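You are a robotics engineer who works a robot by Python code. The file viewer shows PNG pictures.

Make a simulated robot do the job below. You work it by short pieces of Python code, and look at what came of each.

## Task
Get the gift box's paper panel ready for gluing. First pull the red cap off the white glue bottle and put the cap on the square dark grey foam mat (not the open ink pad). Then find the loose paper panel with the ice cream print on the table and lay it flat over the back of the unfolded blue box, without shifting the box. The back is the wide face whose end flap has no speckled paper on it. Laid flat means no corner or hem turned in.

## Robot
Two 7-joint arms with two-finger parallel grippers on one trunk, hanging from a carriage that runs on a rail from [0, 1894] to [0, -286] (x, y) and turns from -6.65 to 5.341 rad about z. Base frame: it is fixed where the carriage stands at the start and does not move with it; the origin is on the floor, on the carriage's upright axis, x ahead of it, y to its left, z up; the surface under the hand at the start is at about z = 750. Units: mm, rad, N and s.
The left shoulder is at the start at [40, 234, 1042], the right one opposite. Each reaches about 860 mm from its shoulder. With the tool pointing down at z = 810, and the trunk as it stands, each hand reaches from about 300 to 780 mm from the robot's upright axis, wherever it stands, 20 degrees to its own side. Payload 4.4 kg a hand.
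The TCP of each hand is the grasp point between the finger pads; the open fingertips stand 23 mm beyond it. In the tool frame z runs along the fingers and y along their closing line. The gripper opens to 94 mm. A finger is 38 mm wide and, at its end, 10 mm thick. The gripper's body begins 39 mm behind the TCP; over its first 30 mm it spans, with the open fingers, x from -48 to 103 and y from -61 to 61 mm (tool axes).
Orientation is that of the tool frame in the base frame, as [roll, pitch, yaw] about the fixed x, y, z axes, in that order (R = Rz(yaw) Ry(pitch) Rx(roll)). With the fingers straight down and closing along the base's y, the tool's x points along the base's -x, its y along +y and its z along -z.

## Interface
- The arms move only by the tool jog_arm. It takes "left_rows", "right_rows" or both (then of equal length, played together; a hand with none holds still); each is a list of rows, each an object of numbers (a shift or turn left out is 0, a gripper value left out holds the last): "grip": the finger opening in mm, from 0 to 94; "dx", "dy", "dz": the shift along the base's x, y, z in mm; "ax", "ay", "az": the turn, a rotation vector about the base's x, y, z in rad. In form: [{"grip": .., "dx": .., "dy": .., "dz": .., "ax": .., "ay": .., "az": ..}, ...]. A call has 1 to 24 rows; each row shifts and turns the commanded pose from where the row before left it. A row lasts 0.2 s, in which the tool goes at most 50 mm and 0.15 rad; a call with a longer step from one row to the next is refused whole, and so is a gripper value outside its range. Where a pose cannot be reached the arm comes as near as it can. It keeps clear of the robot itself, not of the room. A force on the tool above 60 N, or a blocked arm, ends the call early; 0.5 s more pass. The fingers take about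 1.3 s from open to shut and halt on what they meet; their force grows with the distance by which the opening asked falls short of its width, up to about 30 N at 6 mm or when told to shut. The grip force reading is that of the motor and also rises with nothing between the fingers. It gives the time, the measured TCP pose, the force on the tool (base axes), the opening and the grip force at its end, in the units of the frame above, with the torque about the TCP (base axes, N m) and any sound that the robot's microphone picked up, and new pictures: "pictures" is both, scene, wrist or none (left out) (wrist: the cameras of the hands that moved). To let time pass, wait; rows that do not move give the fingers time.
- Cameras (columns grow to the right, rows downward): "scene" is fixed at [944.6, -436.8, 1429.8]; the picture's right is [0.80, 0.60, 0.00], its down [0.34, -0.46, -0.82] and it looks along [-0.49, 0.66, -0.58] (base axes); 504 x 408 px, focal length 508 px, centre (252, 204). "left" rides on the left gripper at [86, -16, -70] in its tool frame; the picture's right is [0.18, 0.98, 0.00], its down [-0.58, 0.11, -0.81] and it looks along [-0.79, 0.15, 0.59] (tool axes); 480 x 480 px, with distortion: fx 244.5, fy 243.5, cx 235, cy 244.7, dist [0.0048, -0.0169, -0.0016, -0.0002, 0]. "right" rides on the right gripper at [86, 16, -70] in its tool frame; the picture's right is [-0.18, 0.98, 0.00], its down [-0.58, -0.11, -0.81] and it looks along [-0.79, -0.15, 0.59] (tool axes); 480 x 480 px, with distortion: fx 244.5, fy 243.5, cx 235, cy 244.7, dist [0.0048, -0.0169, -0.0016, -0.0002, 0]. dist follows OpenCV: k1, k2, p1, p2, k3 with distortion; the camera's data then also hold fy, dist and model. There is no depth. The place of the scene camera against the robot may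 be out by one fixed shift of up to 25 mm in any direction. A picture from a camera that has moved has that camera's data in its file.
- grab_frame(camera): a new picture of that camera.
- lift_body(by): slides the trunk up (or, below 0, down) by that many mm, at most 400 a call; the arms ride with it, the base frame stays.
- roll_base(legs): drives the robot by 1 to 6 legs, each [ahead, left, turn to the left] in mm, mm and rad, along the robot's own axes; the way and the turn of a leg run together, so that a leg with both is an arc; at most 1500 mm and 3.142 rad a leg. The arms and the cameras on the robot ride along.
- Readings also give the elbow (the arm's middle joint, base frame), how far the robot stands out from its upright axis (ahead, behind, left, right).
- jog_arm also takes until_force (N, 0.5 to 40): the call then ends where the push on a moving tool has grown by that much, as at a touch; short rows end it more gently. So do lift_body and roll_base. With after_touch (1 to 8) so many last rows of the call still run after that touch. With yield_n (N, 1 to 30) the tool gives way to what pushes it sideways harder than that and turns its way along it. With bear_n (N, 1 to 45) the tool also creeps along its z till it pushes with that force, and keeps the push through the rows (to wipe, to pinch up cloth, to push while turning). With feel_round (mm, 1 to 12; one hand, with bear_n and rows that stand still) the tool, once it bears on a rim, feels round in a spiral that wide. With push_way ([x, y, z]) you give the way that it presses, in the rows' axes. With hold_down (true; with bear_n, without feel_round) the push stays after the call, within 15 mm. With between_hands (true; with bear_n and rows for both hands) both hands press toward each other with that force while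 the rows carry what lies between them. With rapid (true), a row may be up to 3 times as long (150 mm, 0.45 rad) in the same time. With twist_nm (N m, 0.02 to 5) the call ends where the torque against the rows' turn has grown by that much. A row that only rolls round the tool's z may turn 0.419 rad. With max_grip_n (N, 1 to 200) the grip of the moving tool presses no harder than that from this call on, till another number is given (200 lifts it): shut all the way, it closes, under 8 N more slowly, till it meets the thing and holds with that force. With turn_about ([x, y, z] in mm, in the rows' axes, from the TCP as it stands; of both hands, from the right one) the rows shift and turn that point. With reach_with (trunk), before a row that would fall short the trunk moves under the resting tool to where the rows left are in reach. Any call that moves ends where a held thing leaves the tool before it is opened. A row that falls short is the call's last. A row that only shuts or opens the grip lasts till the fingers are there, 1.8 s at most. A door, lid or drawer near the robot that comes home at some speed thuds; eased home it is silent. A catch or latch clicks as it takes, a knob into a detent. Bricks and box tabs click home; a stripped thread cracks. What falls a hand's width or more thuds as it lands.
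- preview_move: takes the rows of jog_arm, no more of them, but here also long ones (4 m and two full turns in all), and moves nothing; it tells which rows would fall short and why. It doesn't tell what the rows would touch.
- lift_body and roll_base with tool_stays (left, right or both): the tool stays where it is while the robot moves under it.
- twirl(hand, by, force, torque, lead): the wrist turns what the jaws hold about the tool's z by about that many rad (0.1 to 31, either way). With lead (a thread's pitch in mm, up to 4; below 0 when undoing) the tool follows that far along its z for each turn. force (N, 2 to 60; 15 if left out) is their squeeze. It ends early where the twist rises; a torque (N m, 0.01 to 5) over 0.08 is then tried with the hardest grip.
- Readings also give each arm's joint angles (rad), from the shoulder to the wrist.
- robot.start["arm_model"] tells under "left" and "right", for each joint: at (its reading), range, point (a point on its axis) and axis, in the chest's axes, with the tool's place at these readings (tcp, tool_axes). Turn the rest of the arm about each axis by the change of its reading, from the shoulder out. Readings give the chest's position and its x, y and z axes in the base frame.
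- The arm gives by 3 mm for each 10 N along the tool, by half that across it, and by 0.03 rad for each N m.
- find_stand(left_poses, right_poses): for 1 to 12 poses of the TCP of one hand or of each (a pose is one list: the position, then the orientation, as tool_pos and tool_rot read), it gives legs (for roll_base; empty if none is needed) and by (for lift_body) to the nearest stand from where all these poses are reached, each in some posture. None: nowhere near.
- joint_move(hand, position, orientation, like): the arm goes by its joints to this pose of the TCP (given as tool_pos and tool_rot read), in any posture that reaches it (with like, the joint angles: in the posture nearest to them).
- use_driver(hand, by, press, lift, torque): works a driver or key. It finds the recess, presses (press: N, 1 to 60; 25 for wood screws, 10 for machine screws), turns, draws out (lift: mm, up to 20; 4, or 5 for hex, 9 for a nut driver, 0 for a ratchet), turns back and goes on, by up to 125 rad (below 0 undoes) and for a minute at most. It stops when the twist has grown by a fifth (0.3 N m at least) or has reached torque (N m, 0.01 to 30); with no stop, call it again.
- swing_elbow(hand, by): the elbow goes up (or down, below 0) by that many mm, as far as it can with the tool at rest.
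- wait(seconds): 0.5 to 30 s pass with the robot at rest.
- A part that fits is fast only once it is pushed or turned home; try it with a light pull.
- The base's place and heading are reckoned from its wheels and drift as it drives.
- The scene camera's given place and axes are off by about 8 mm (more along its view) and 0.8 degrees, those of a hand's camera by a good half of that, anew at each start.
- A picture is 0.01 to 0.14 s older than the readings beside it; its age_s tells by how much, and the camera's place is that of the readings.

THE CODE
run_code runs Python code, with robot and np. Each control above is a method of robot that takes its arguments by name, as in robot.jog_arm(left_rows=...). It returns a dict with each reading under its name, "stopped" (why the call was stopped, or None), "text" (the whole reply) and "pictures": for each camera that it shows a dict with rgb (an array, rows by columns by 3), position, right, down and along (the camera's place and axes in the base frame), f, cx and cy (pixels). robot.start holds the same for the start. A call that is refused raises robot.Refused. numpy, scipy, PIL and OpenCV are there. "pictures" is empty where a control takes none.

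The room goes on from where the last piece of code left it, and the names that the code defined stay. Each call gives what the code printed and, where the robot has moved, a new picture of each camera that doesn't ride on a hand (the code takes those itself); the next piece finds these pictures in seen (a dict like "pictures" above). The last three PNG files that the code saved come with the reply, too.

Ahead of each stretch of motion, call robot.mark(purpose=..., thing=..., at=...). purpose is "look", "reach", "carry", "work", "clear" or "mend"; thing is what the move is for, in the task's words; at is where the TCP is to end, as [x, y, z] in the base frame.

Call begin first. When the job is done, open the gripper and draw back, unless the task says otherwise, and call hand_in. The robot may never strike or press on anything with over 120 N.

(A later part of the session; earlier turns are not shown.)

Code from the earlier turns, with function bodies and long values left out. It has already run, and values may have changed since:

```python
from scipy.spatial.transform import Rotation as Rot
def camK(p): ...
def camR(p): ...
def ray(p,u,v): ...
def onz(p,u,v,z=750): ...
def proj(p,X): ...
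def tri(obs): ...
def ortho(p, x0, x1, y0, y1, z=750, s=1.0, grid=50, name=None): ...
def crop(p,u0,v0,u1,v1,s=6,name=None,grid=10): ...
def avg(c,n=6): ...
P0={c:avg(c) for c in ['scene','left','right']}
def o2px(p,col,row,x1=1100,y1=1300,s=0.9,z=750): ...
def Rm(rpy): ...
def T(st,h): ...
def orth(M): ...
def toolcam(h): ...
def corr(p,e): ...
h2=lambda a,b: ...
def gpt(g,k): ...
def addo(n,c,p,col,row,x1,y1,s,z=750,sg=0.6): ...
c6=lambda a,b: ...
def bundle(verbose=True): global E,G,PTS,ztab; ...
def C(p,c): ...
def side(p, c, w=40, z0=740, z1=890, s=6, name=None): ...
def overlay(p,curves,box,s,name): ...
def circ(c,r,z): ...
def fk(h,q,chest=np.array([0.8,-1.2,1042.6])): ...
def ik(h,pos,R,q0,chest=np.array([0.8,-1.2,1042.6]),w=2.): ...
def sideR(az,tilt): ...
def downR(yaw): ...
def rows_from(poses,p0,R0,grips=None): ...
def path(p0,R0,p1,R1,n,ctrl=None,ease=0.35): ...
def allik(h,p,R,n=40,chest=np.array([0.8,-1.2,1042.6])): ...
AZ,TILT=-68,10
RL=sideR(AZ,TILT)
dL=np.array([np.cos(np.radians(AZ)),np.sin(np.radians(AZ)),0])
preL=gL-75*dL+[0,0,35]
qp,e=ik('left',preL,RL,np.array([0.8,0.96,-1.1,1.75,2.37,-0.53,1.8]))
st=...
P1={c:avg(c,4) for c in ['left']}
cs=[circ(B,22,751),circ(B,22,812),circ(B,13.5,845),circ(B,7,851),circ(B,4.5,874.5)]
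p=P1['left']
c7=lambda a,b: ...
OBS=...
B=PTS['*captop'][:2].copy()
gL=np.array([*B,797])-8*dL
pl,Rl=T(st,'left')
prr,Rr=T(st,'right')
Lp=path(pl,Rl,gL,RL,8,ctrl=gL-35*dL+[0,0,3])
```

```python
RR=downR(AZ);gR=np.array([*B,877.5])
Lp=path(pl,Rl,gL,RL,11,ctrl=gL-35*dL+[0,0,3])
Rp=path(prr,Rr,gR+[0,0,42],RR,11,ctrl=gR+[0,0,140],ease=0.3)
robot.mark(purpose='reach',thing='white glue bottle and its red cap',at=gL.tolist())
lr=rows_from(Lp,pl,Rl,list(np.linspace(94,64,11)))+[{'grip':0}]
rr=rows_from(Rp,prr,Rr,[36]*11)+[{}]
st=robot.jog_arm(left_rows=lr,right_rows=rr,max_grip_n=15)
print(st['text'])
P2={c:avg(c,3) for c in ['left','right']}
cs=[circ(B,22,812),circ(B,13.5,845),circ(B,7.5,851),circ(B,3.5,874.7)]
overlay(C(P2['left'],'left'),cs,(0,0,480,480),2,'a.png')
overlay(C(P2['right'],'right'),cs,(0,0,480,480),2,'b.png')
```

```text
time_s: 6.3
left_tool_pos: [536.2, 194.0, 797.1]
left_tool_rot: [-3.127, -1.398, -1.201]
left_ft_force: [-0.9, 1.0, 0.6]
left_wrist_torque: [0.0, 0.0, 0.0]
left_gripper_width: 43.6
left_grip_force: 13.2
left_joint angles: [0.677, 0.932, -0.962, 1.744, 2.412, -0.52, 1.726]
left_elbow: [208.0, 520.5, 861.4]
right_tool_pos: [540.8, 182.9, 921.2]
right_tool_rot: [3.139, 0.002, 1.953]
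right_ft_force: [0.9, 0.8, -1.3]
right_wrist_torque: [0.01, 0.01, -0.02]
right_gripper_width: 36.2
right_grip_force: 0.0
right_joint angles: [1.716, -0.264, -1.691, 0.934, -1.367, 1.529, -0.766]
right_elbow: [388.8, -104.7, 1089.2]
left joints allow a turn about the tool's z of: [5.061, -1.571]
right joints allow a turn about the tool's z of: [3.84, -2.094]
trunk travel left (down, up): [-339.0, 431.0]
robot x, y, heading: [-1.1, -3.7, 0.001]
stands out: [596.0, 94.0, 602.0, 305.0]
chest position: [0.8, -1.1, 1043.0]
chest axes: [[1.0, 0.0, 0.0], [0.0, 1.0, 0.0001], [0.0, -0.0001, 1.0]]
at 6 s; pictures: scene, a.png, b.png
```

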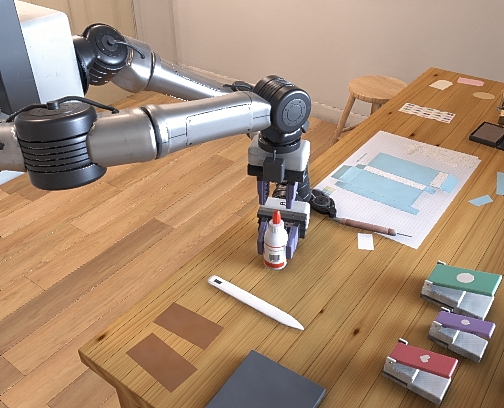

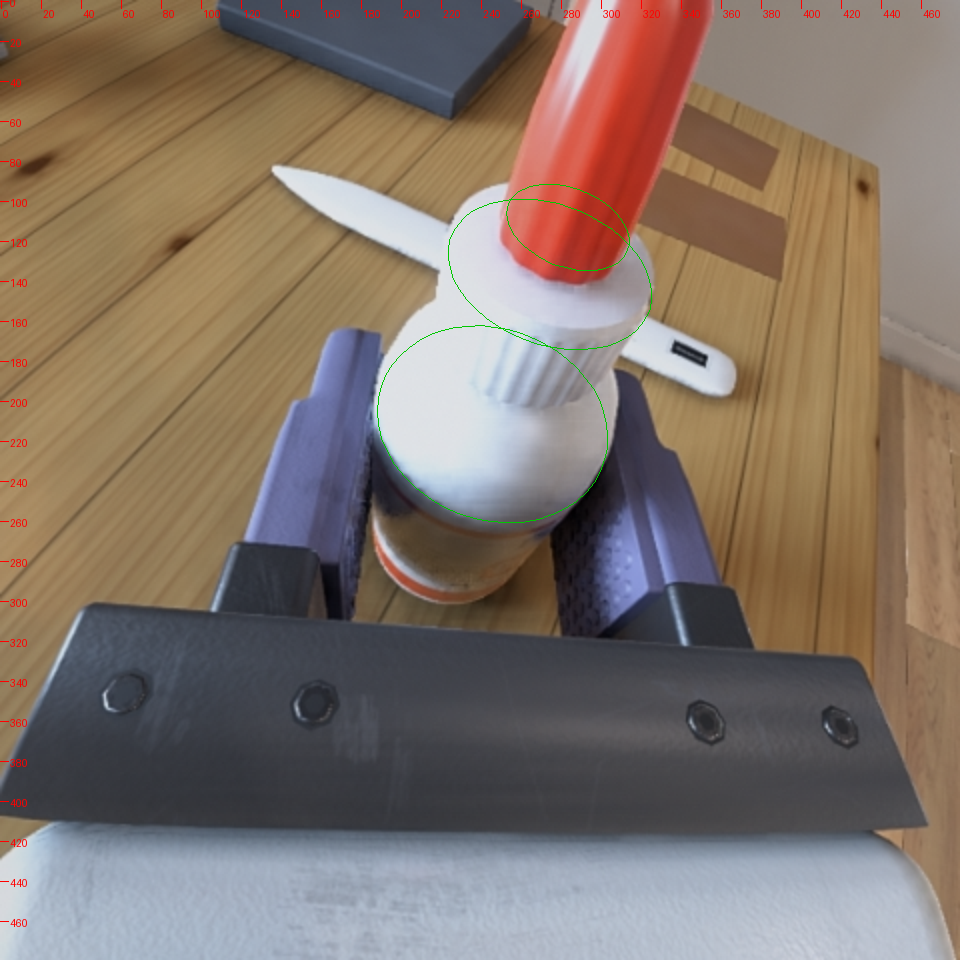

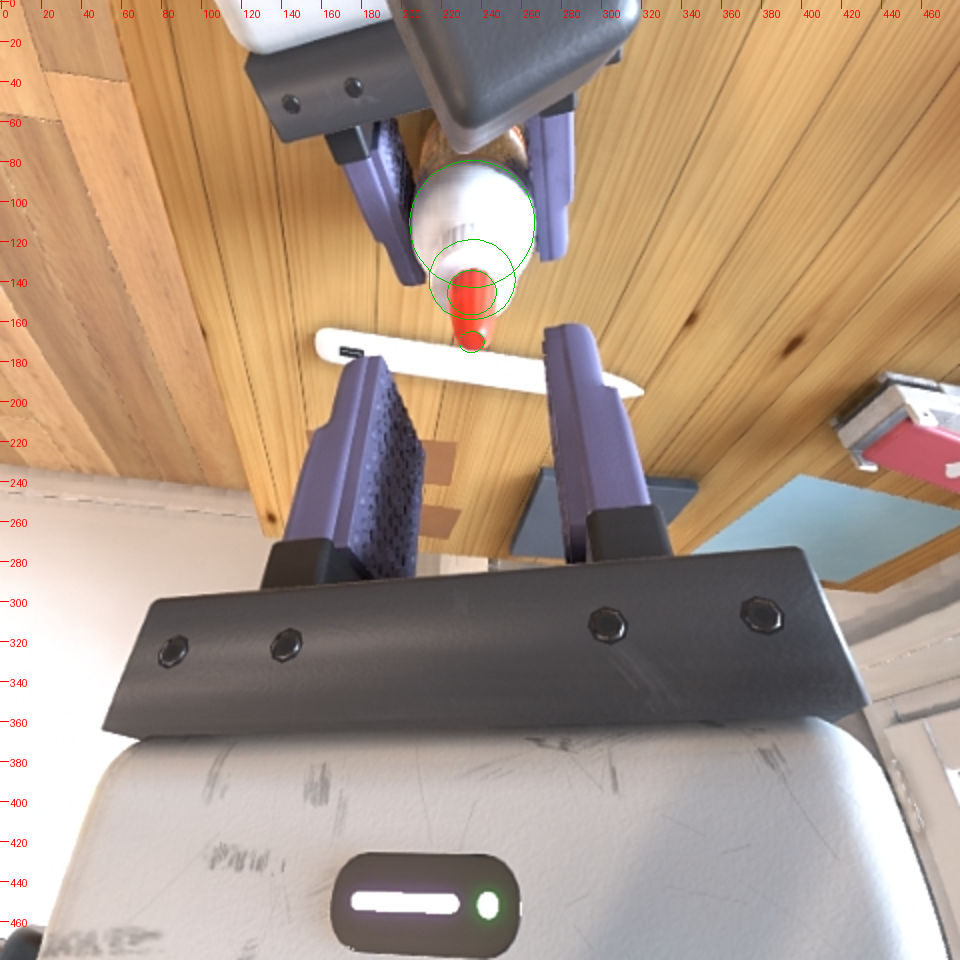

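```python
print(robot.preview_move(right_rows=[{'dz':-5}]*20)['text'])
pl,Rl=T(st,'left');prr,Rr=T(st,'right')
q=C(P2['right'],'right')
for uv in [(467,150),(470,120),(400,30),(638,20),(610,58)]:
    o,w=ray(q,*h2(*uv))
    print(uv,[(z,(Rl.T@(o+w*(z-o[2])/w[2]-pl)).round().tolist()) for z in (880,900,910,920,930)])
print('left cam true in tool',Rl.T@(C(P2['left'],'left')['position']-pl))
print('cap top',onz(q,*h2(472,341),z=874.7), 'cap base', tri([(q,*h2(472,293)),(C(P2['left'],'left'),*h2(562,238))]))
print('bottle in left tool',Rl.T@(np.array([*B,797])-pl))
sc=avg('scene',4);crop(sc,230,130,350,280,s=7,name='a.png')
```

```text
every row is in reach
(467, 150) [(880, [75.0, -9.0, -51.0]), (900, [94.0, -11.0, -61.0]), (910, [103.0, -12.0, -66.0]), (920, [112.0, -12.0, -71.0]), (930, [122.0, -13.0, -76.0])]
(470, 120) [(880, [74.0, -11.0, -55.0]), (900, [93.0, -12.0, -65.0]), (910, [102.0, -13.0, -69.0]), (920, [112.0, -13.0, -74.0]), (930, [121.0, -14.0, -79.0])]
(400, 30) [(880, [72.0, -2.0, -70.0]), (900, [91.0, -5.0, -76.0]), (910, [101.0, -6.0, -80.0]), (920, [110.0, -8.0, -83.0]), (930, [120.0, -9.0, -86.0])]
(638, 20) [(880, [73.0, -40.0, -64.0]), (900, [92.0, -36.0, -71.0]), (910, [101.0, -34.0, -75.0]), (920, [111.0, -32.0, -79.0]), (930, [120.0, -30.0, -83.0])]
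(610, 58) [(880, [74.0, -36.0, -59.0]), (900, [93.0, -33.0, -68.0]), (910, [102.0, -31.0, -72.0]), (920, [111.0, -29.0, -77.0]), (930, [121.0, -28.0, -81.0])]
left cam true in tool [ 80.45851443 -16.23652815 -57.76704928]
cap top [540.79129741 184.28760852 874.7       ] cap base (array([541.05986208, 182.1580329 , 847.97129712]), [0.08761208817377836, 0.08761208817387178])
bottle in left tool [ 1.78221435 -0.348713   10.79894568]
at 6 s; pictures: scene, a.png
```

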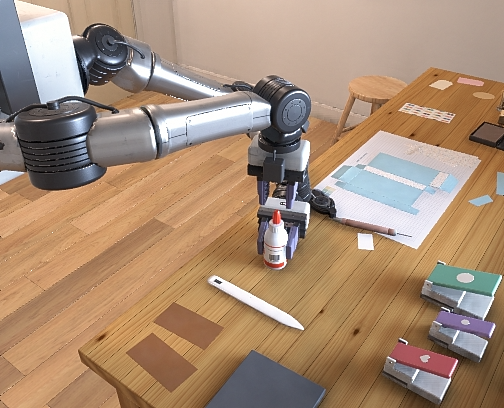

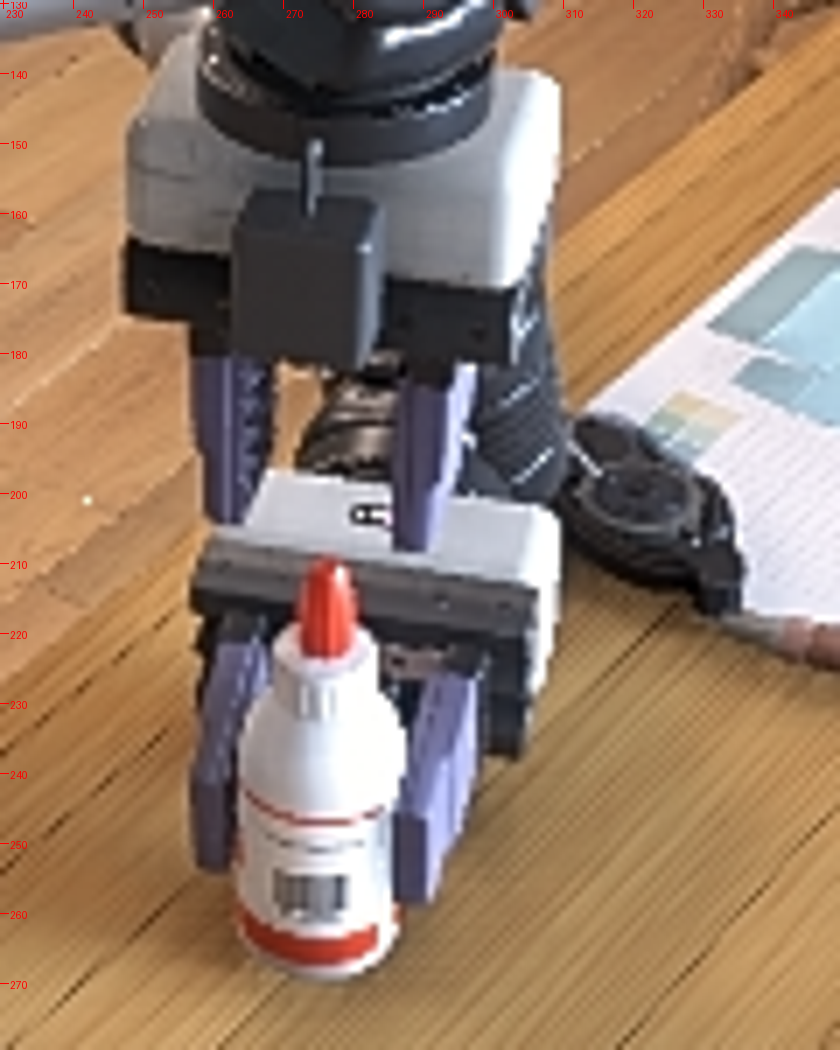

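```python
def show(st,hs=('left','right')):
    print('t',st['time_s'],'stopped',st['stopped'])
    for h in hs: print(h,st[h+'_tool_pos'],st[h+'_tool_rot'],'F',st[h+'_ft_force'],'M',st[h+'_wrist_torque'],'w',st[h+'_gripper_width'],'g',st[h+'_grip_force'],'q',st[h+'_joint angles'])
    for l in st['text'].split('\n'):
        if not l.startswith(('left_','right_','time_s','trunk','stands','chest axes','left joints','right joints')): print('  ',l)
gR=np.array([540.6,183.5,876.])
robot.mark(purpose='reach',thing='red cap',at=gR.tolist())
st=robot.jog_arm(right_rows=rows_from(path(prr,Rr,gR,Rr,5,ease=0),prr,Rr,[32,28,26,26,26]),until_force=5)
show(st)
if st['stopped'] is None:
    st=robot.jog_arm(right_rows=[{'grip':0}],max_grip_n=25);show(st)
P3={c:avg(c,2) for c in ['left','right']}
crop(P3['left'],0,0,480,480,s=2,name='a.png',grid=0);crop(P3['right'],0,0,480,480,s=2,name='b.png',grid=0)
```

```text
t 8.5 stopped None
left [536.2, 194.0, 797.1] [-3.125, -1.398, -1.201] F [-0.4, 0.5, 0.5] M [0.0, 0.0, -0.03] w 43.6 g 13.6 q [0.677, 0.932, -0.962, 1.744, 2.412, -0.52, 1.726]
right [540.9, 184.3, 874.4] [3.141, 0.002, 1.953] F [-0.1, -0.2, 0.8] M [0.01, -0.01, -0.01] w 24.9 g 0.0 q [1.648, -0.267, -1.731, 0.939, -1.405, 1.47, -0.761]
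   robot x, y, heading: [-1.1, -3.7, 0.001]
   chest position: [0.8, -1.2, 1043.0]
t 9.7 stopped None
left [536.5, 194.2, 797.1] [-3.132, -1.397, -1.196] F [1.7, 1.4, -0.1] M [-0.04, 0.03, 0.0] w 43.6 g 13.1 q [0.677, 0.932, -0.962, 1.744, 2.414, -0.52, 1.726]
right [540.4, 184.3, 874.4] [-3.141, 0.002, 1.952] F [0.1, -0.7, -0.2] M [0.0, 0.02, 0.03] w 13.5 g 24.1 q [1.648, -0.267, -1.731, 0.941, -1.403, 1.471, -0.761]
   robot x, y, heading: [-1.1, -3.7, 0.001]
   chest position: [0.8, -1.2, 1043.0]
at 10 s; pictures: scene, a.png, b.png
```

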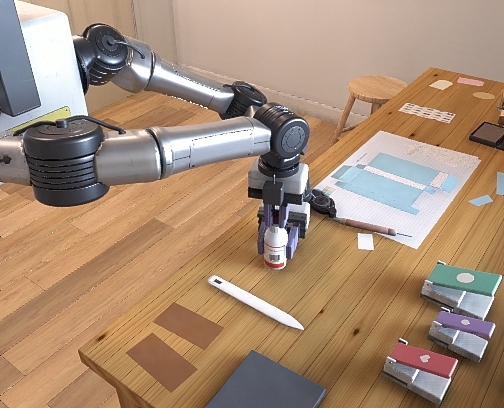

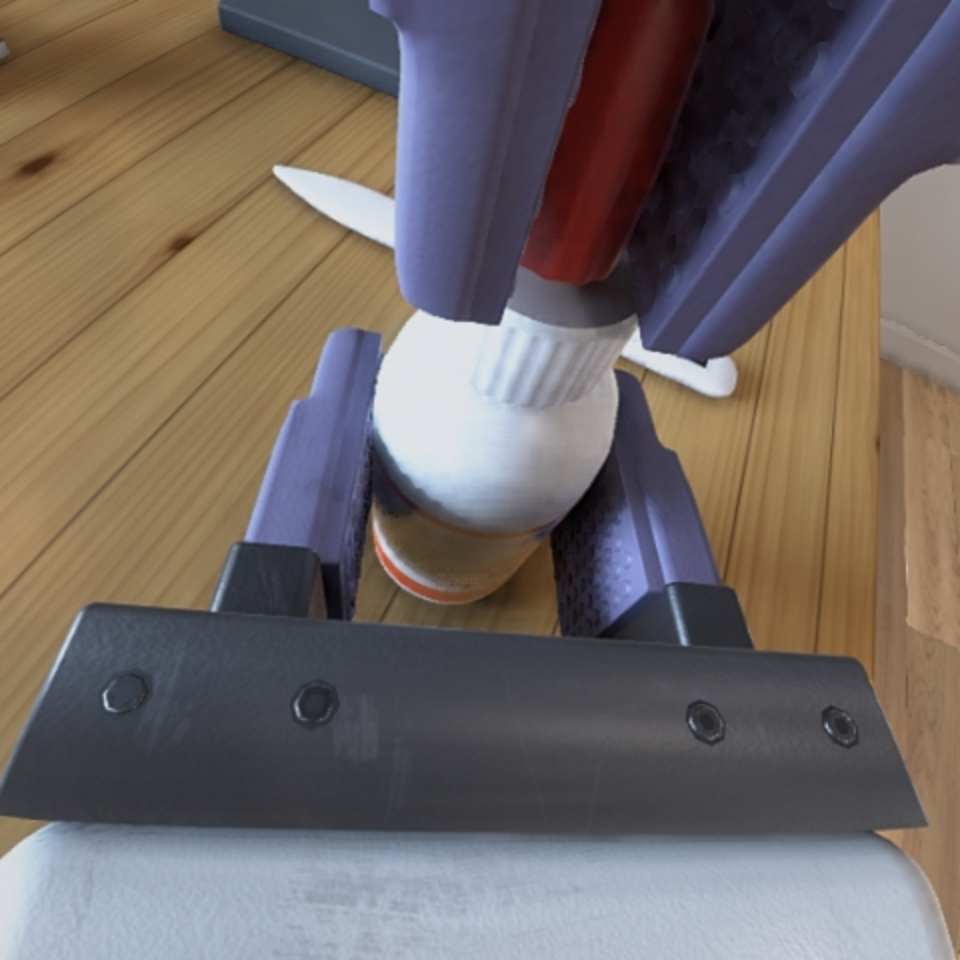

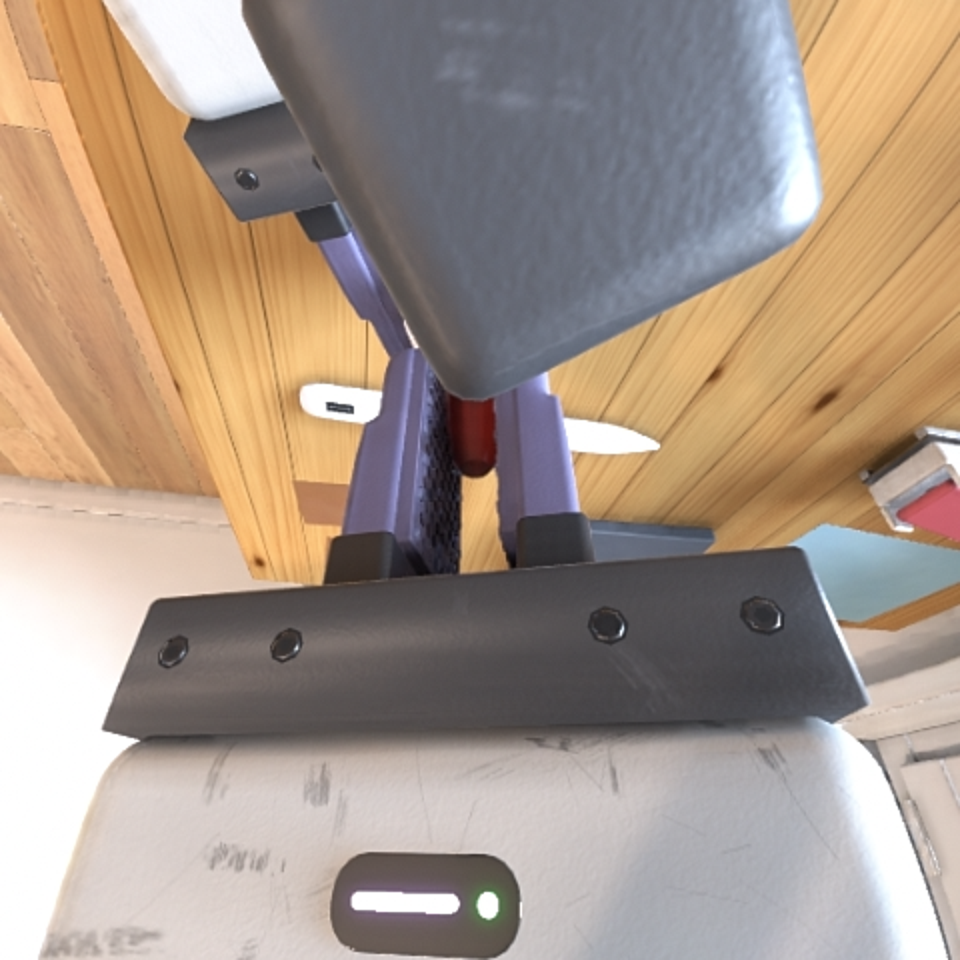

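```python
robot.mark(purpose='work',thing='red cap',at=[540.5,184.3,916])
st=robot.jog_arm(right_rows=[{'dz':d} for d in (2,3,3,4,5,7,9,9)])
show(st)
P4={c:avg(c,2) for c in ['left','right']}
crop(P4['left'],0,0,480,480,s=2,name='a.png',grid=0);crop(P4['right'],0,0,480,480,s=2,name='b.png',grid=0)
sc=avg('scene',4);crop(sc,230,130,350,280,s=7,name='c.png')
```

```text
t 11.8 stopped None
left [536.3, 193.9, 797.1] [-3.128, -1.397, -1.2] F [-0.1, -0.2, 0.5] M [0.03, 0.0, 0.01] w 43.6 g 13.2 q [0.677, 0.932, -0.962, 1.744, 2.412, -0.52, 1.726]
right [541.7, 184.0, 916.6] [3.14, 0.002, 1.952] F [0.0, 0.0, 0.4] M [-0.01, -0.02, -0.03] w 13.5 g 24.5 q [1.71, -0.264, -1.691, 0.935, -1.37, 1.527, -0.766]
   robot x, y, heading: [-1.1, -3.7, 0.001]
   chest position: [0.8, -1.2, 1043.0]
   heard: pop
at 12 s; pictures: scene, a.png, b.png, c.png
```

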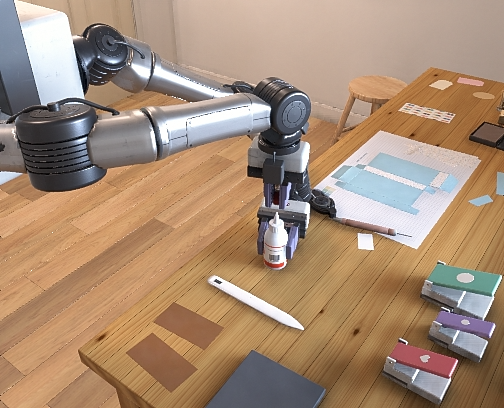

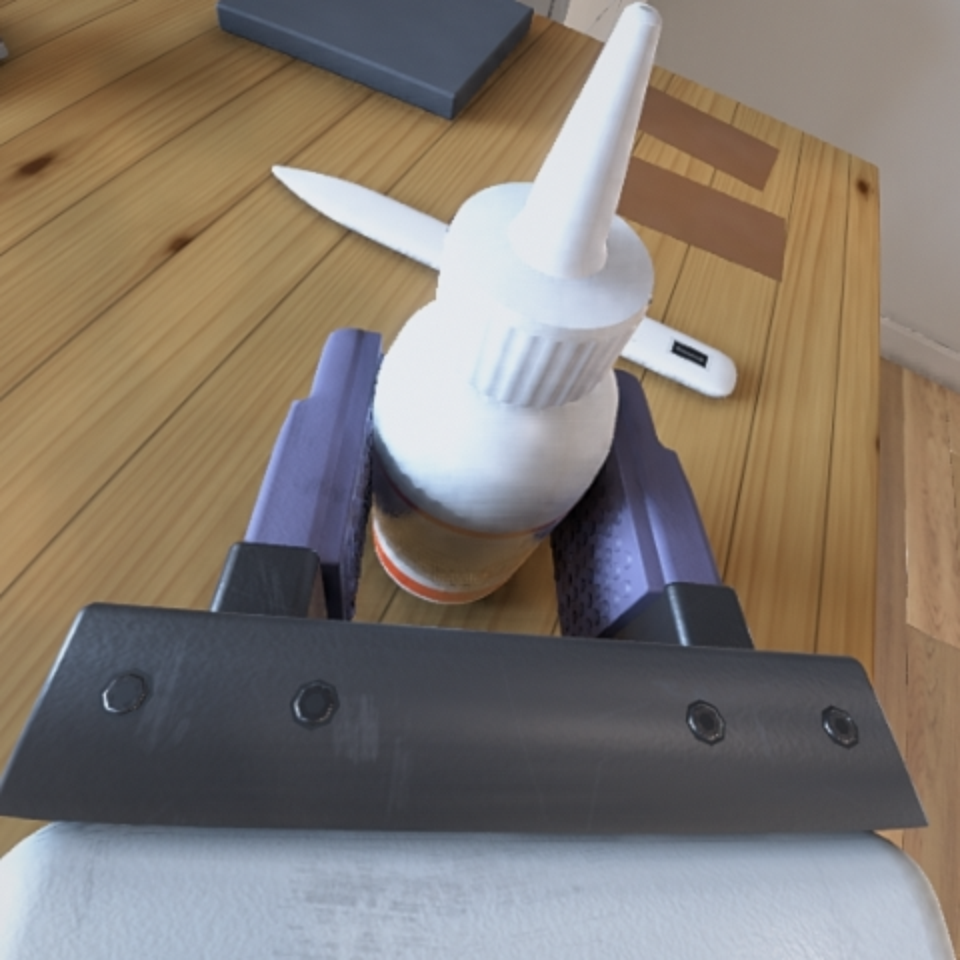

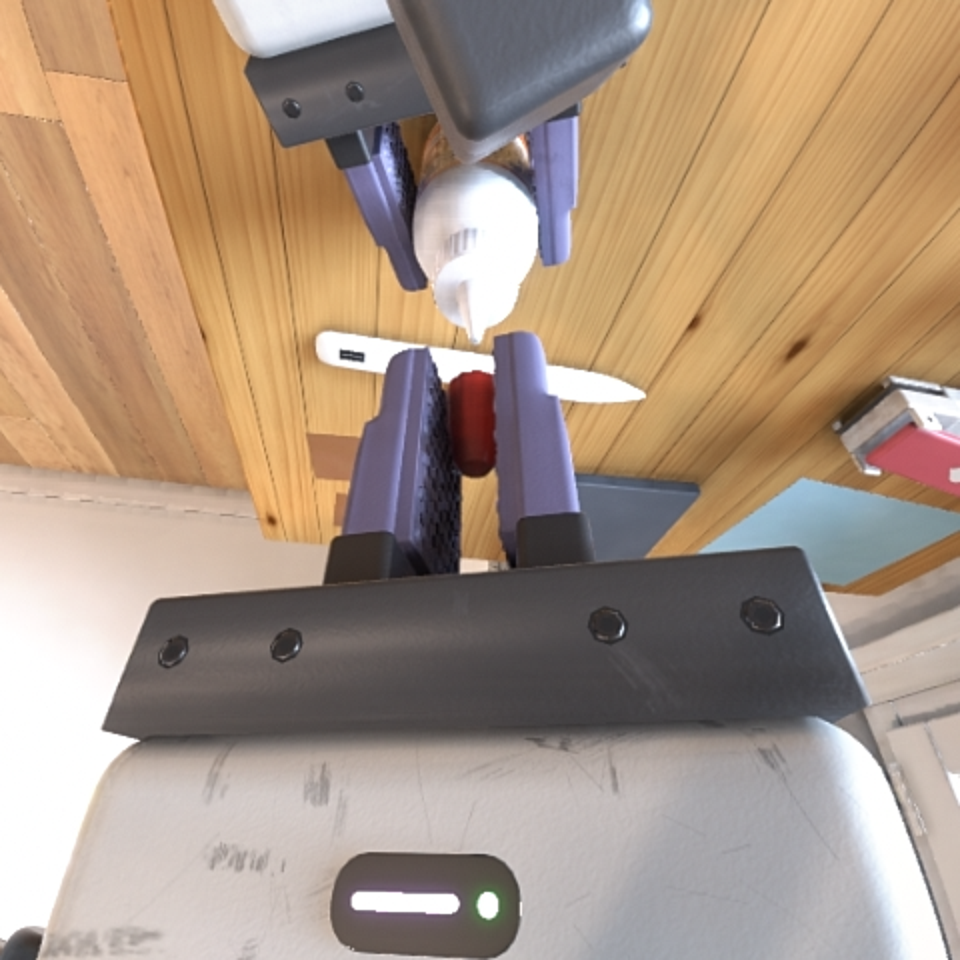

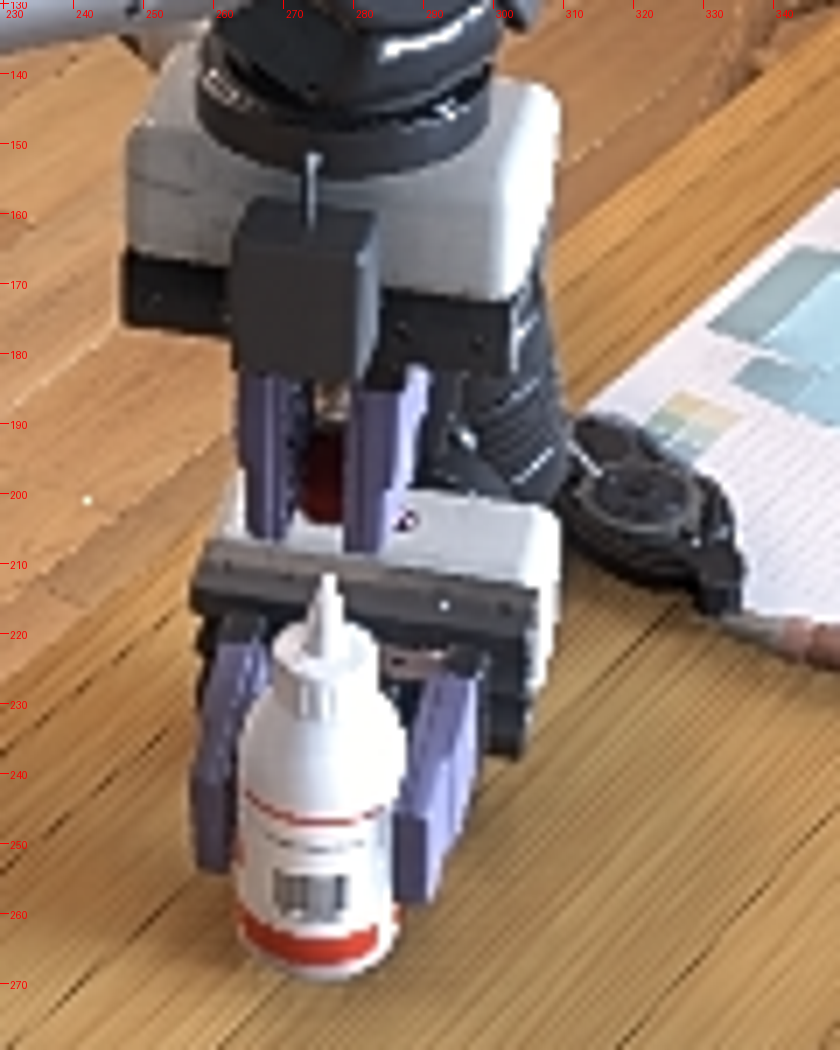

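```python
pl,Rl=T(st,'left');prr,Rr=T(st,'right')
matc=np.array([695.,-73,796.])
Rp=path(prr,Rr,matc,downR(AZ),12,ctrl=[680,-48,925])
Lp=[(pl,Rl)]*5+path(pl,Rl,pl-85*dL+[0,0,60],Rl,7,ctrl=pl-55*dL+[0,0,5])
lr=rows_from(Lp,pl,Rl,[75]*12);rr=rows_from(Rp,prr,Rr)
pv=robot.preview_move(left_rows=lr,right_rows=rr)['text'];print(pv)
if 'every row' in pv:
    robot.mark(purpose='carry',thing='red cap to the dark grey foam mat',at=[695,-73,788.5])
    st=robot.jog_arm(left_rows=lr,right_rows=rr);show(st)
    P5={c:avg(c,3) for c in ['left','right']}
    crop(P5['left'],0,0,480,480,s=2,name='a.png',grid=0);crop(P5['right'],0,0,480,480,s=2,name='b.png',grid=0)
```

```text
every row is in reach
t 14.7 stopped None
left [505.0, 270.3, 857.7] [-3.128, -1.397, -1.199] F [-0.2, -0.1, -0.2] M [0.0, 0.01, 0.0] w 75.6 g 0.1 q [0.583, 1.145, -0.775, 1.852, 2.52, -0.637, 1.742]
right [696.0, -72.5, 795.3] [3.14, 0.002, 1.952] F [-0.4, 0.7, 0.2] M [0.0, 0.02, -0.01] w 13.5 g 24.4 q [1.503, 0.075, -1.754, 0.691, -1.47, 1.4, -1.339]
   robot x, y, heading: [-1.1, -3.7, 0.001]
   chest position: [0.9, -1.3, 1042.8]
at 15 s; pictures: scene, a.png, b.png
```

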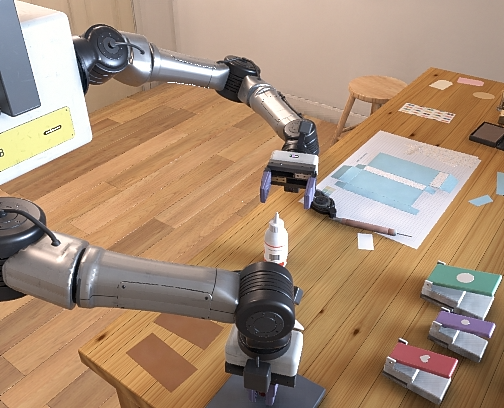

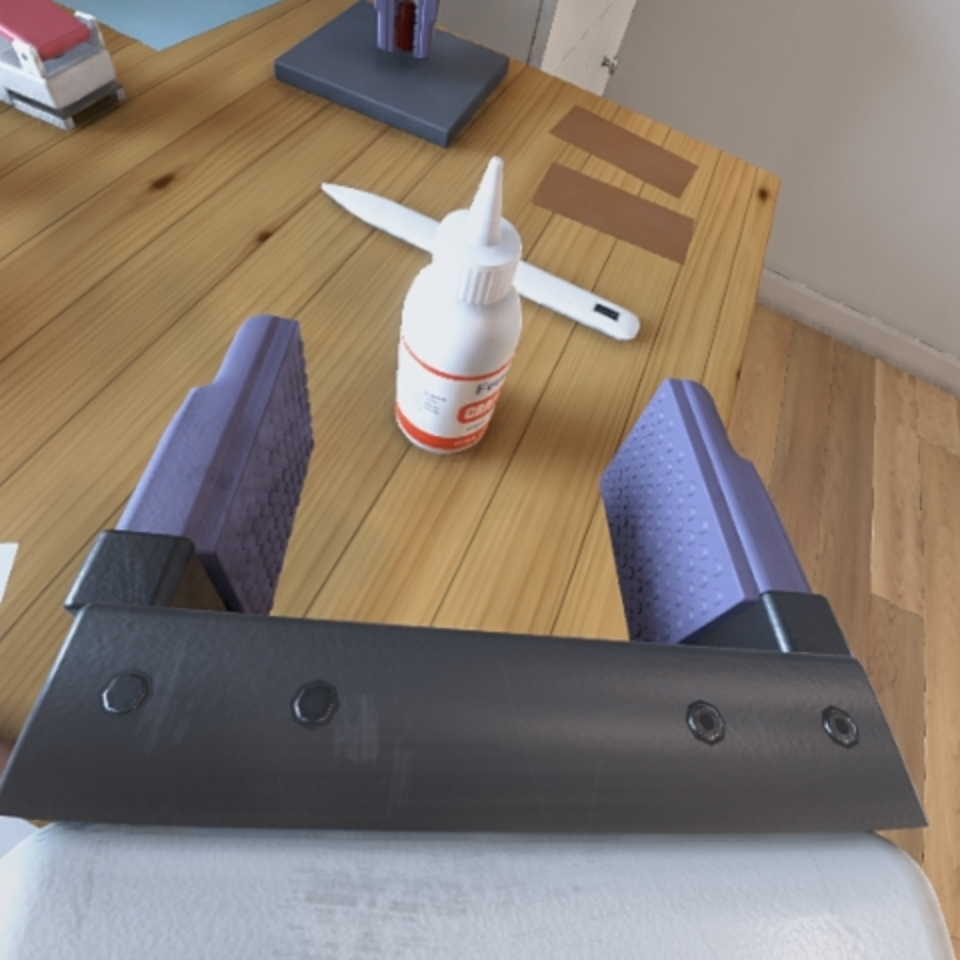

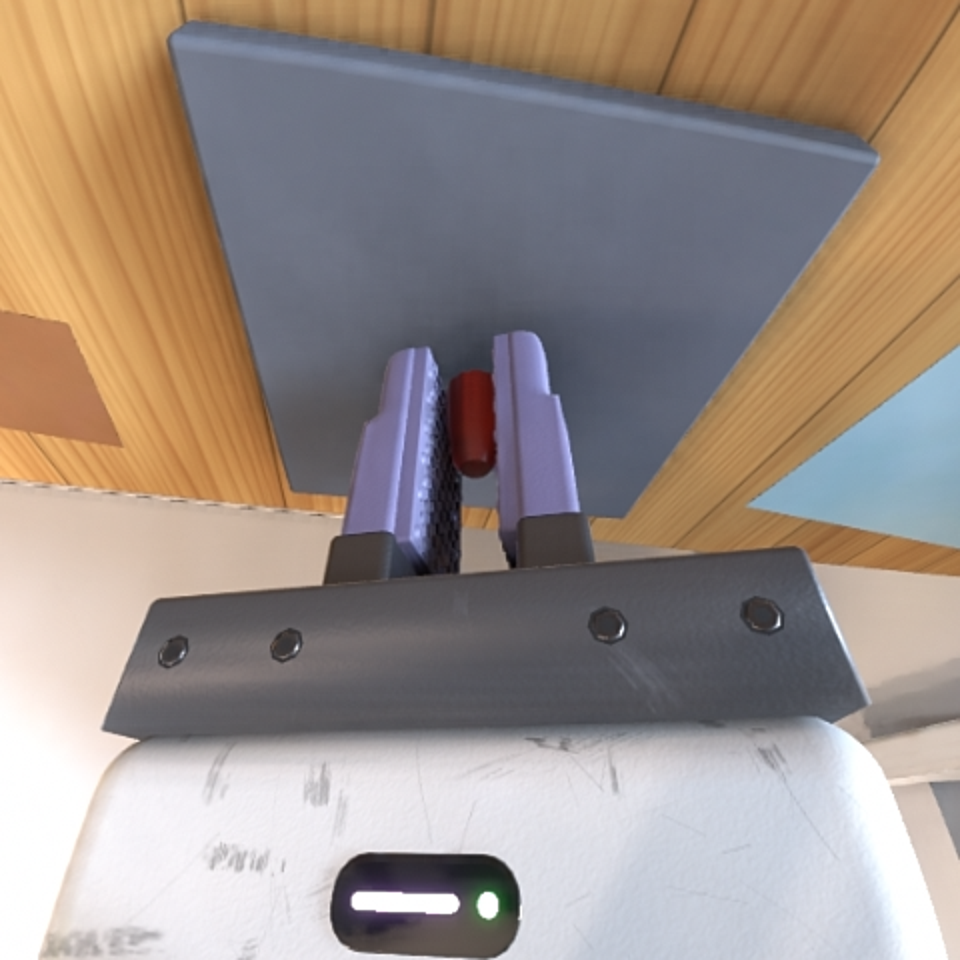

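```python
st=robot.jog_arm(right_rows=[{'dz':-2}]*2+[{'dz':-1}]*10,until_force=2);show(st,['right'])
p=avg('right',2);crop(p,120,100,360,300,s=4,name='a.png',grid=0)
```

```text
t 17.1 stopped stopped in row 9 (right hand): the force on the tool changed by as much as was asked; the commanded pose now lies on the row's line, as far along as the tool got
right [694.0, -72.8, 787.1] [3.14, 0.002, 1.952] F [-0.3, -0.2, -0.1] M [0.0, -0.01, 0.0] w 13.5 g 24.5 q [1.489, 0.07, -1.758, 0.679, -1.473, 1.388, -1.346]
   robot x, y, heading: [-1.1, -3.7, 0.001]
   chest position: [0.8, -1.2, 1042.7]
   stopped in row 9 (right hand): the force on the tool changed by as much as was asked; the commanded pose now lies on the row's line, as far along as the tool got
at 17 s; pictures: scene, a.png
```

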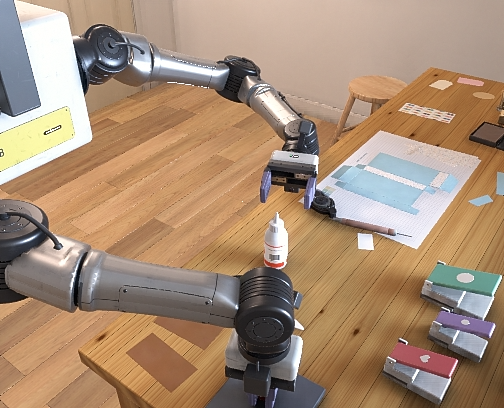

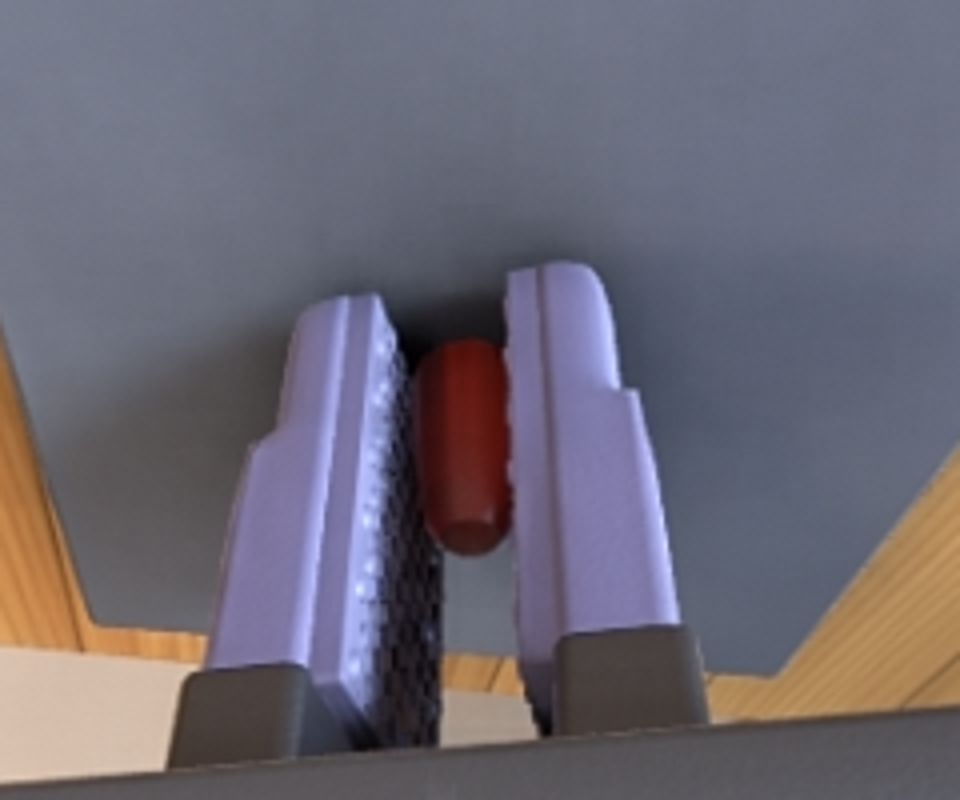

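```python
p6=avg('right',3);l6=avg('left',4)
q5=C(P5['right'],'right');q0=C(P0['right'],'right');l5=C(P5['left'],'left')
print(tri([(q5,*h2(170,42)),(q0,*h2(467,228)),(l5,*h2(448,133))]))
print(tri([(q5,*h2(876,160)),(q0,*h2(496,346)),(l5,*h2(275,63))]))
crop(l6,160,0,240,50,s=14,name='a.png')
r=robot.wait(seconds=0.5);show(r,['right'])
```

```text
(array([634.35540056, -14.55193406, 761.13827137]), [2.417858577796411, 2.3245029997354183, 0.2536992364441942])
(array([760.28800347,  -8.20305005, 760.62096702]), [2.0150811773161026, 2.145969004708094, 1.0917926233483115])
t 17.6 stopped None
right [694.0, -72.8, 787.1] [3.14, 0.002, 1.952] F [0.5, 0.1, 0.4] M [-0.01, 0.01, 0.01] w 13.5 g 25.1 q [1.489, 0.07, -1.758, 0.679, -1.473, 1.388, -1.346]
   robot x, y, heading: [-1.1, -3.7, 0.001]
   chest position: [0.8, -1.2, 1042.8]
at 18 s; pictures: scene, a.png
```

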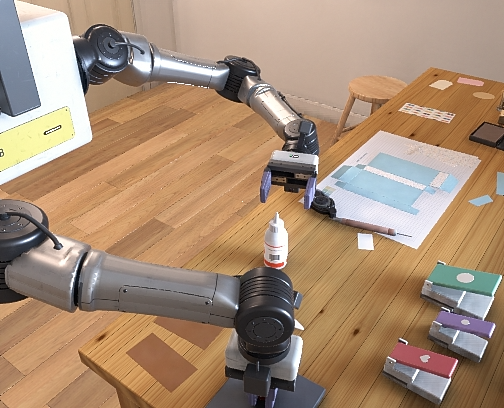

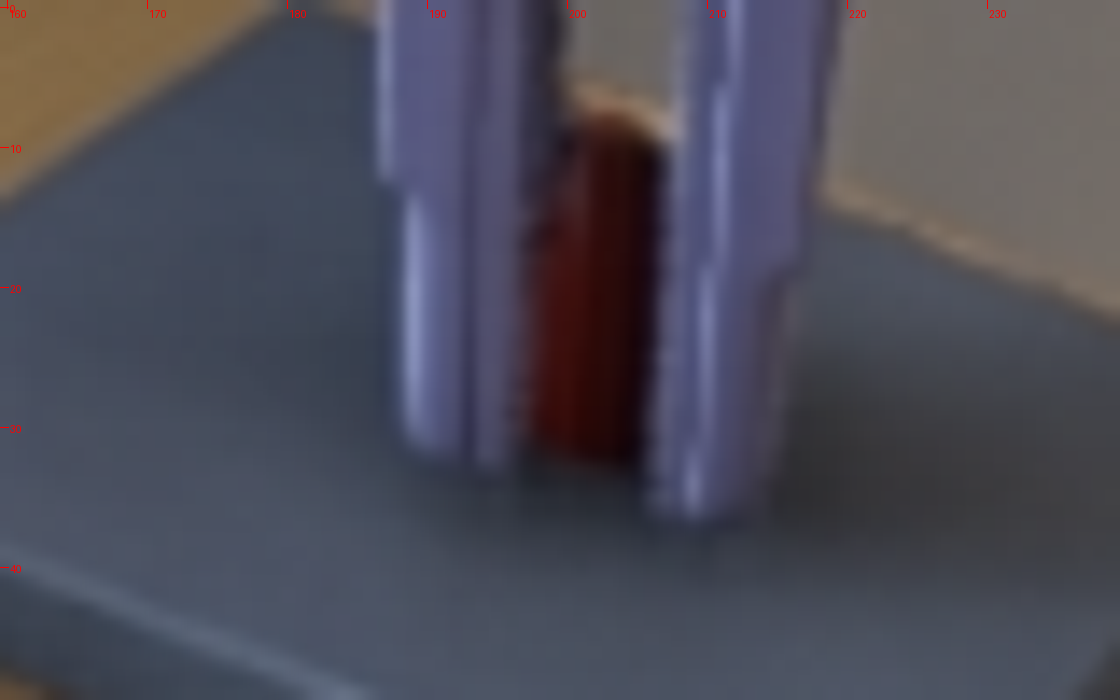

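```python
robot.mark(purpose='clear',thing='red cap',at=[694,-73,860])
st=robot.jog_arm(right_rows=[{'grip':36}]+[{'dz':d} for d in (8,16,24,25)]);show(st,['right'])
P6={c:avg(c,3) for c in ['left','right']}
crop(P6['right'],0,0,480,480,s=2,name='a.png',grid=0)
ortho(C(P0['left'],'left'),370,780,370,1150,s=1.8,name='b.png')
ortho(C(P0['scene'],'scene'),370,780,370,1150,s=1.8,name='c.png')
```

```text
t 19.5 stopped None
right [694.9, -72.2, 859.0] [-3.142, 0.001, 1.964] F [-0.3, -0.8, 0.2] M [-0.01, 0.0, 0.01] w 35.3 g 0.1 q [1.595, 0.103, -1.726, 0.75, -1.445, 1.485, -1.319]
   robot x, y, heading: [-1.1, -3.7, 0.001]
   chest position: [0.8, -1.2, 1042.7]
at 19 s; pictures: scene, a.png, b.png, c.png
```

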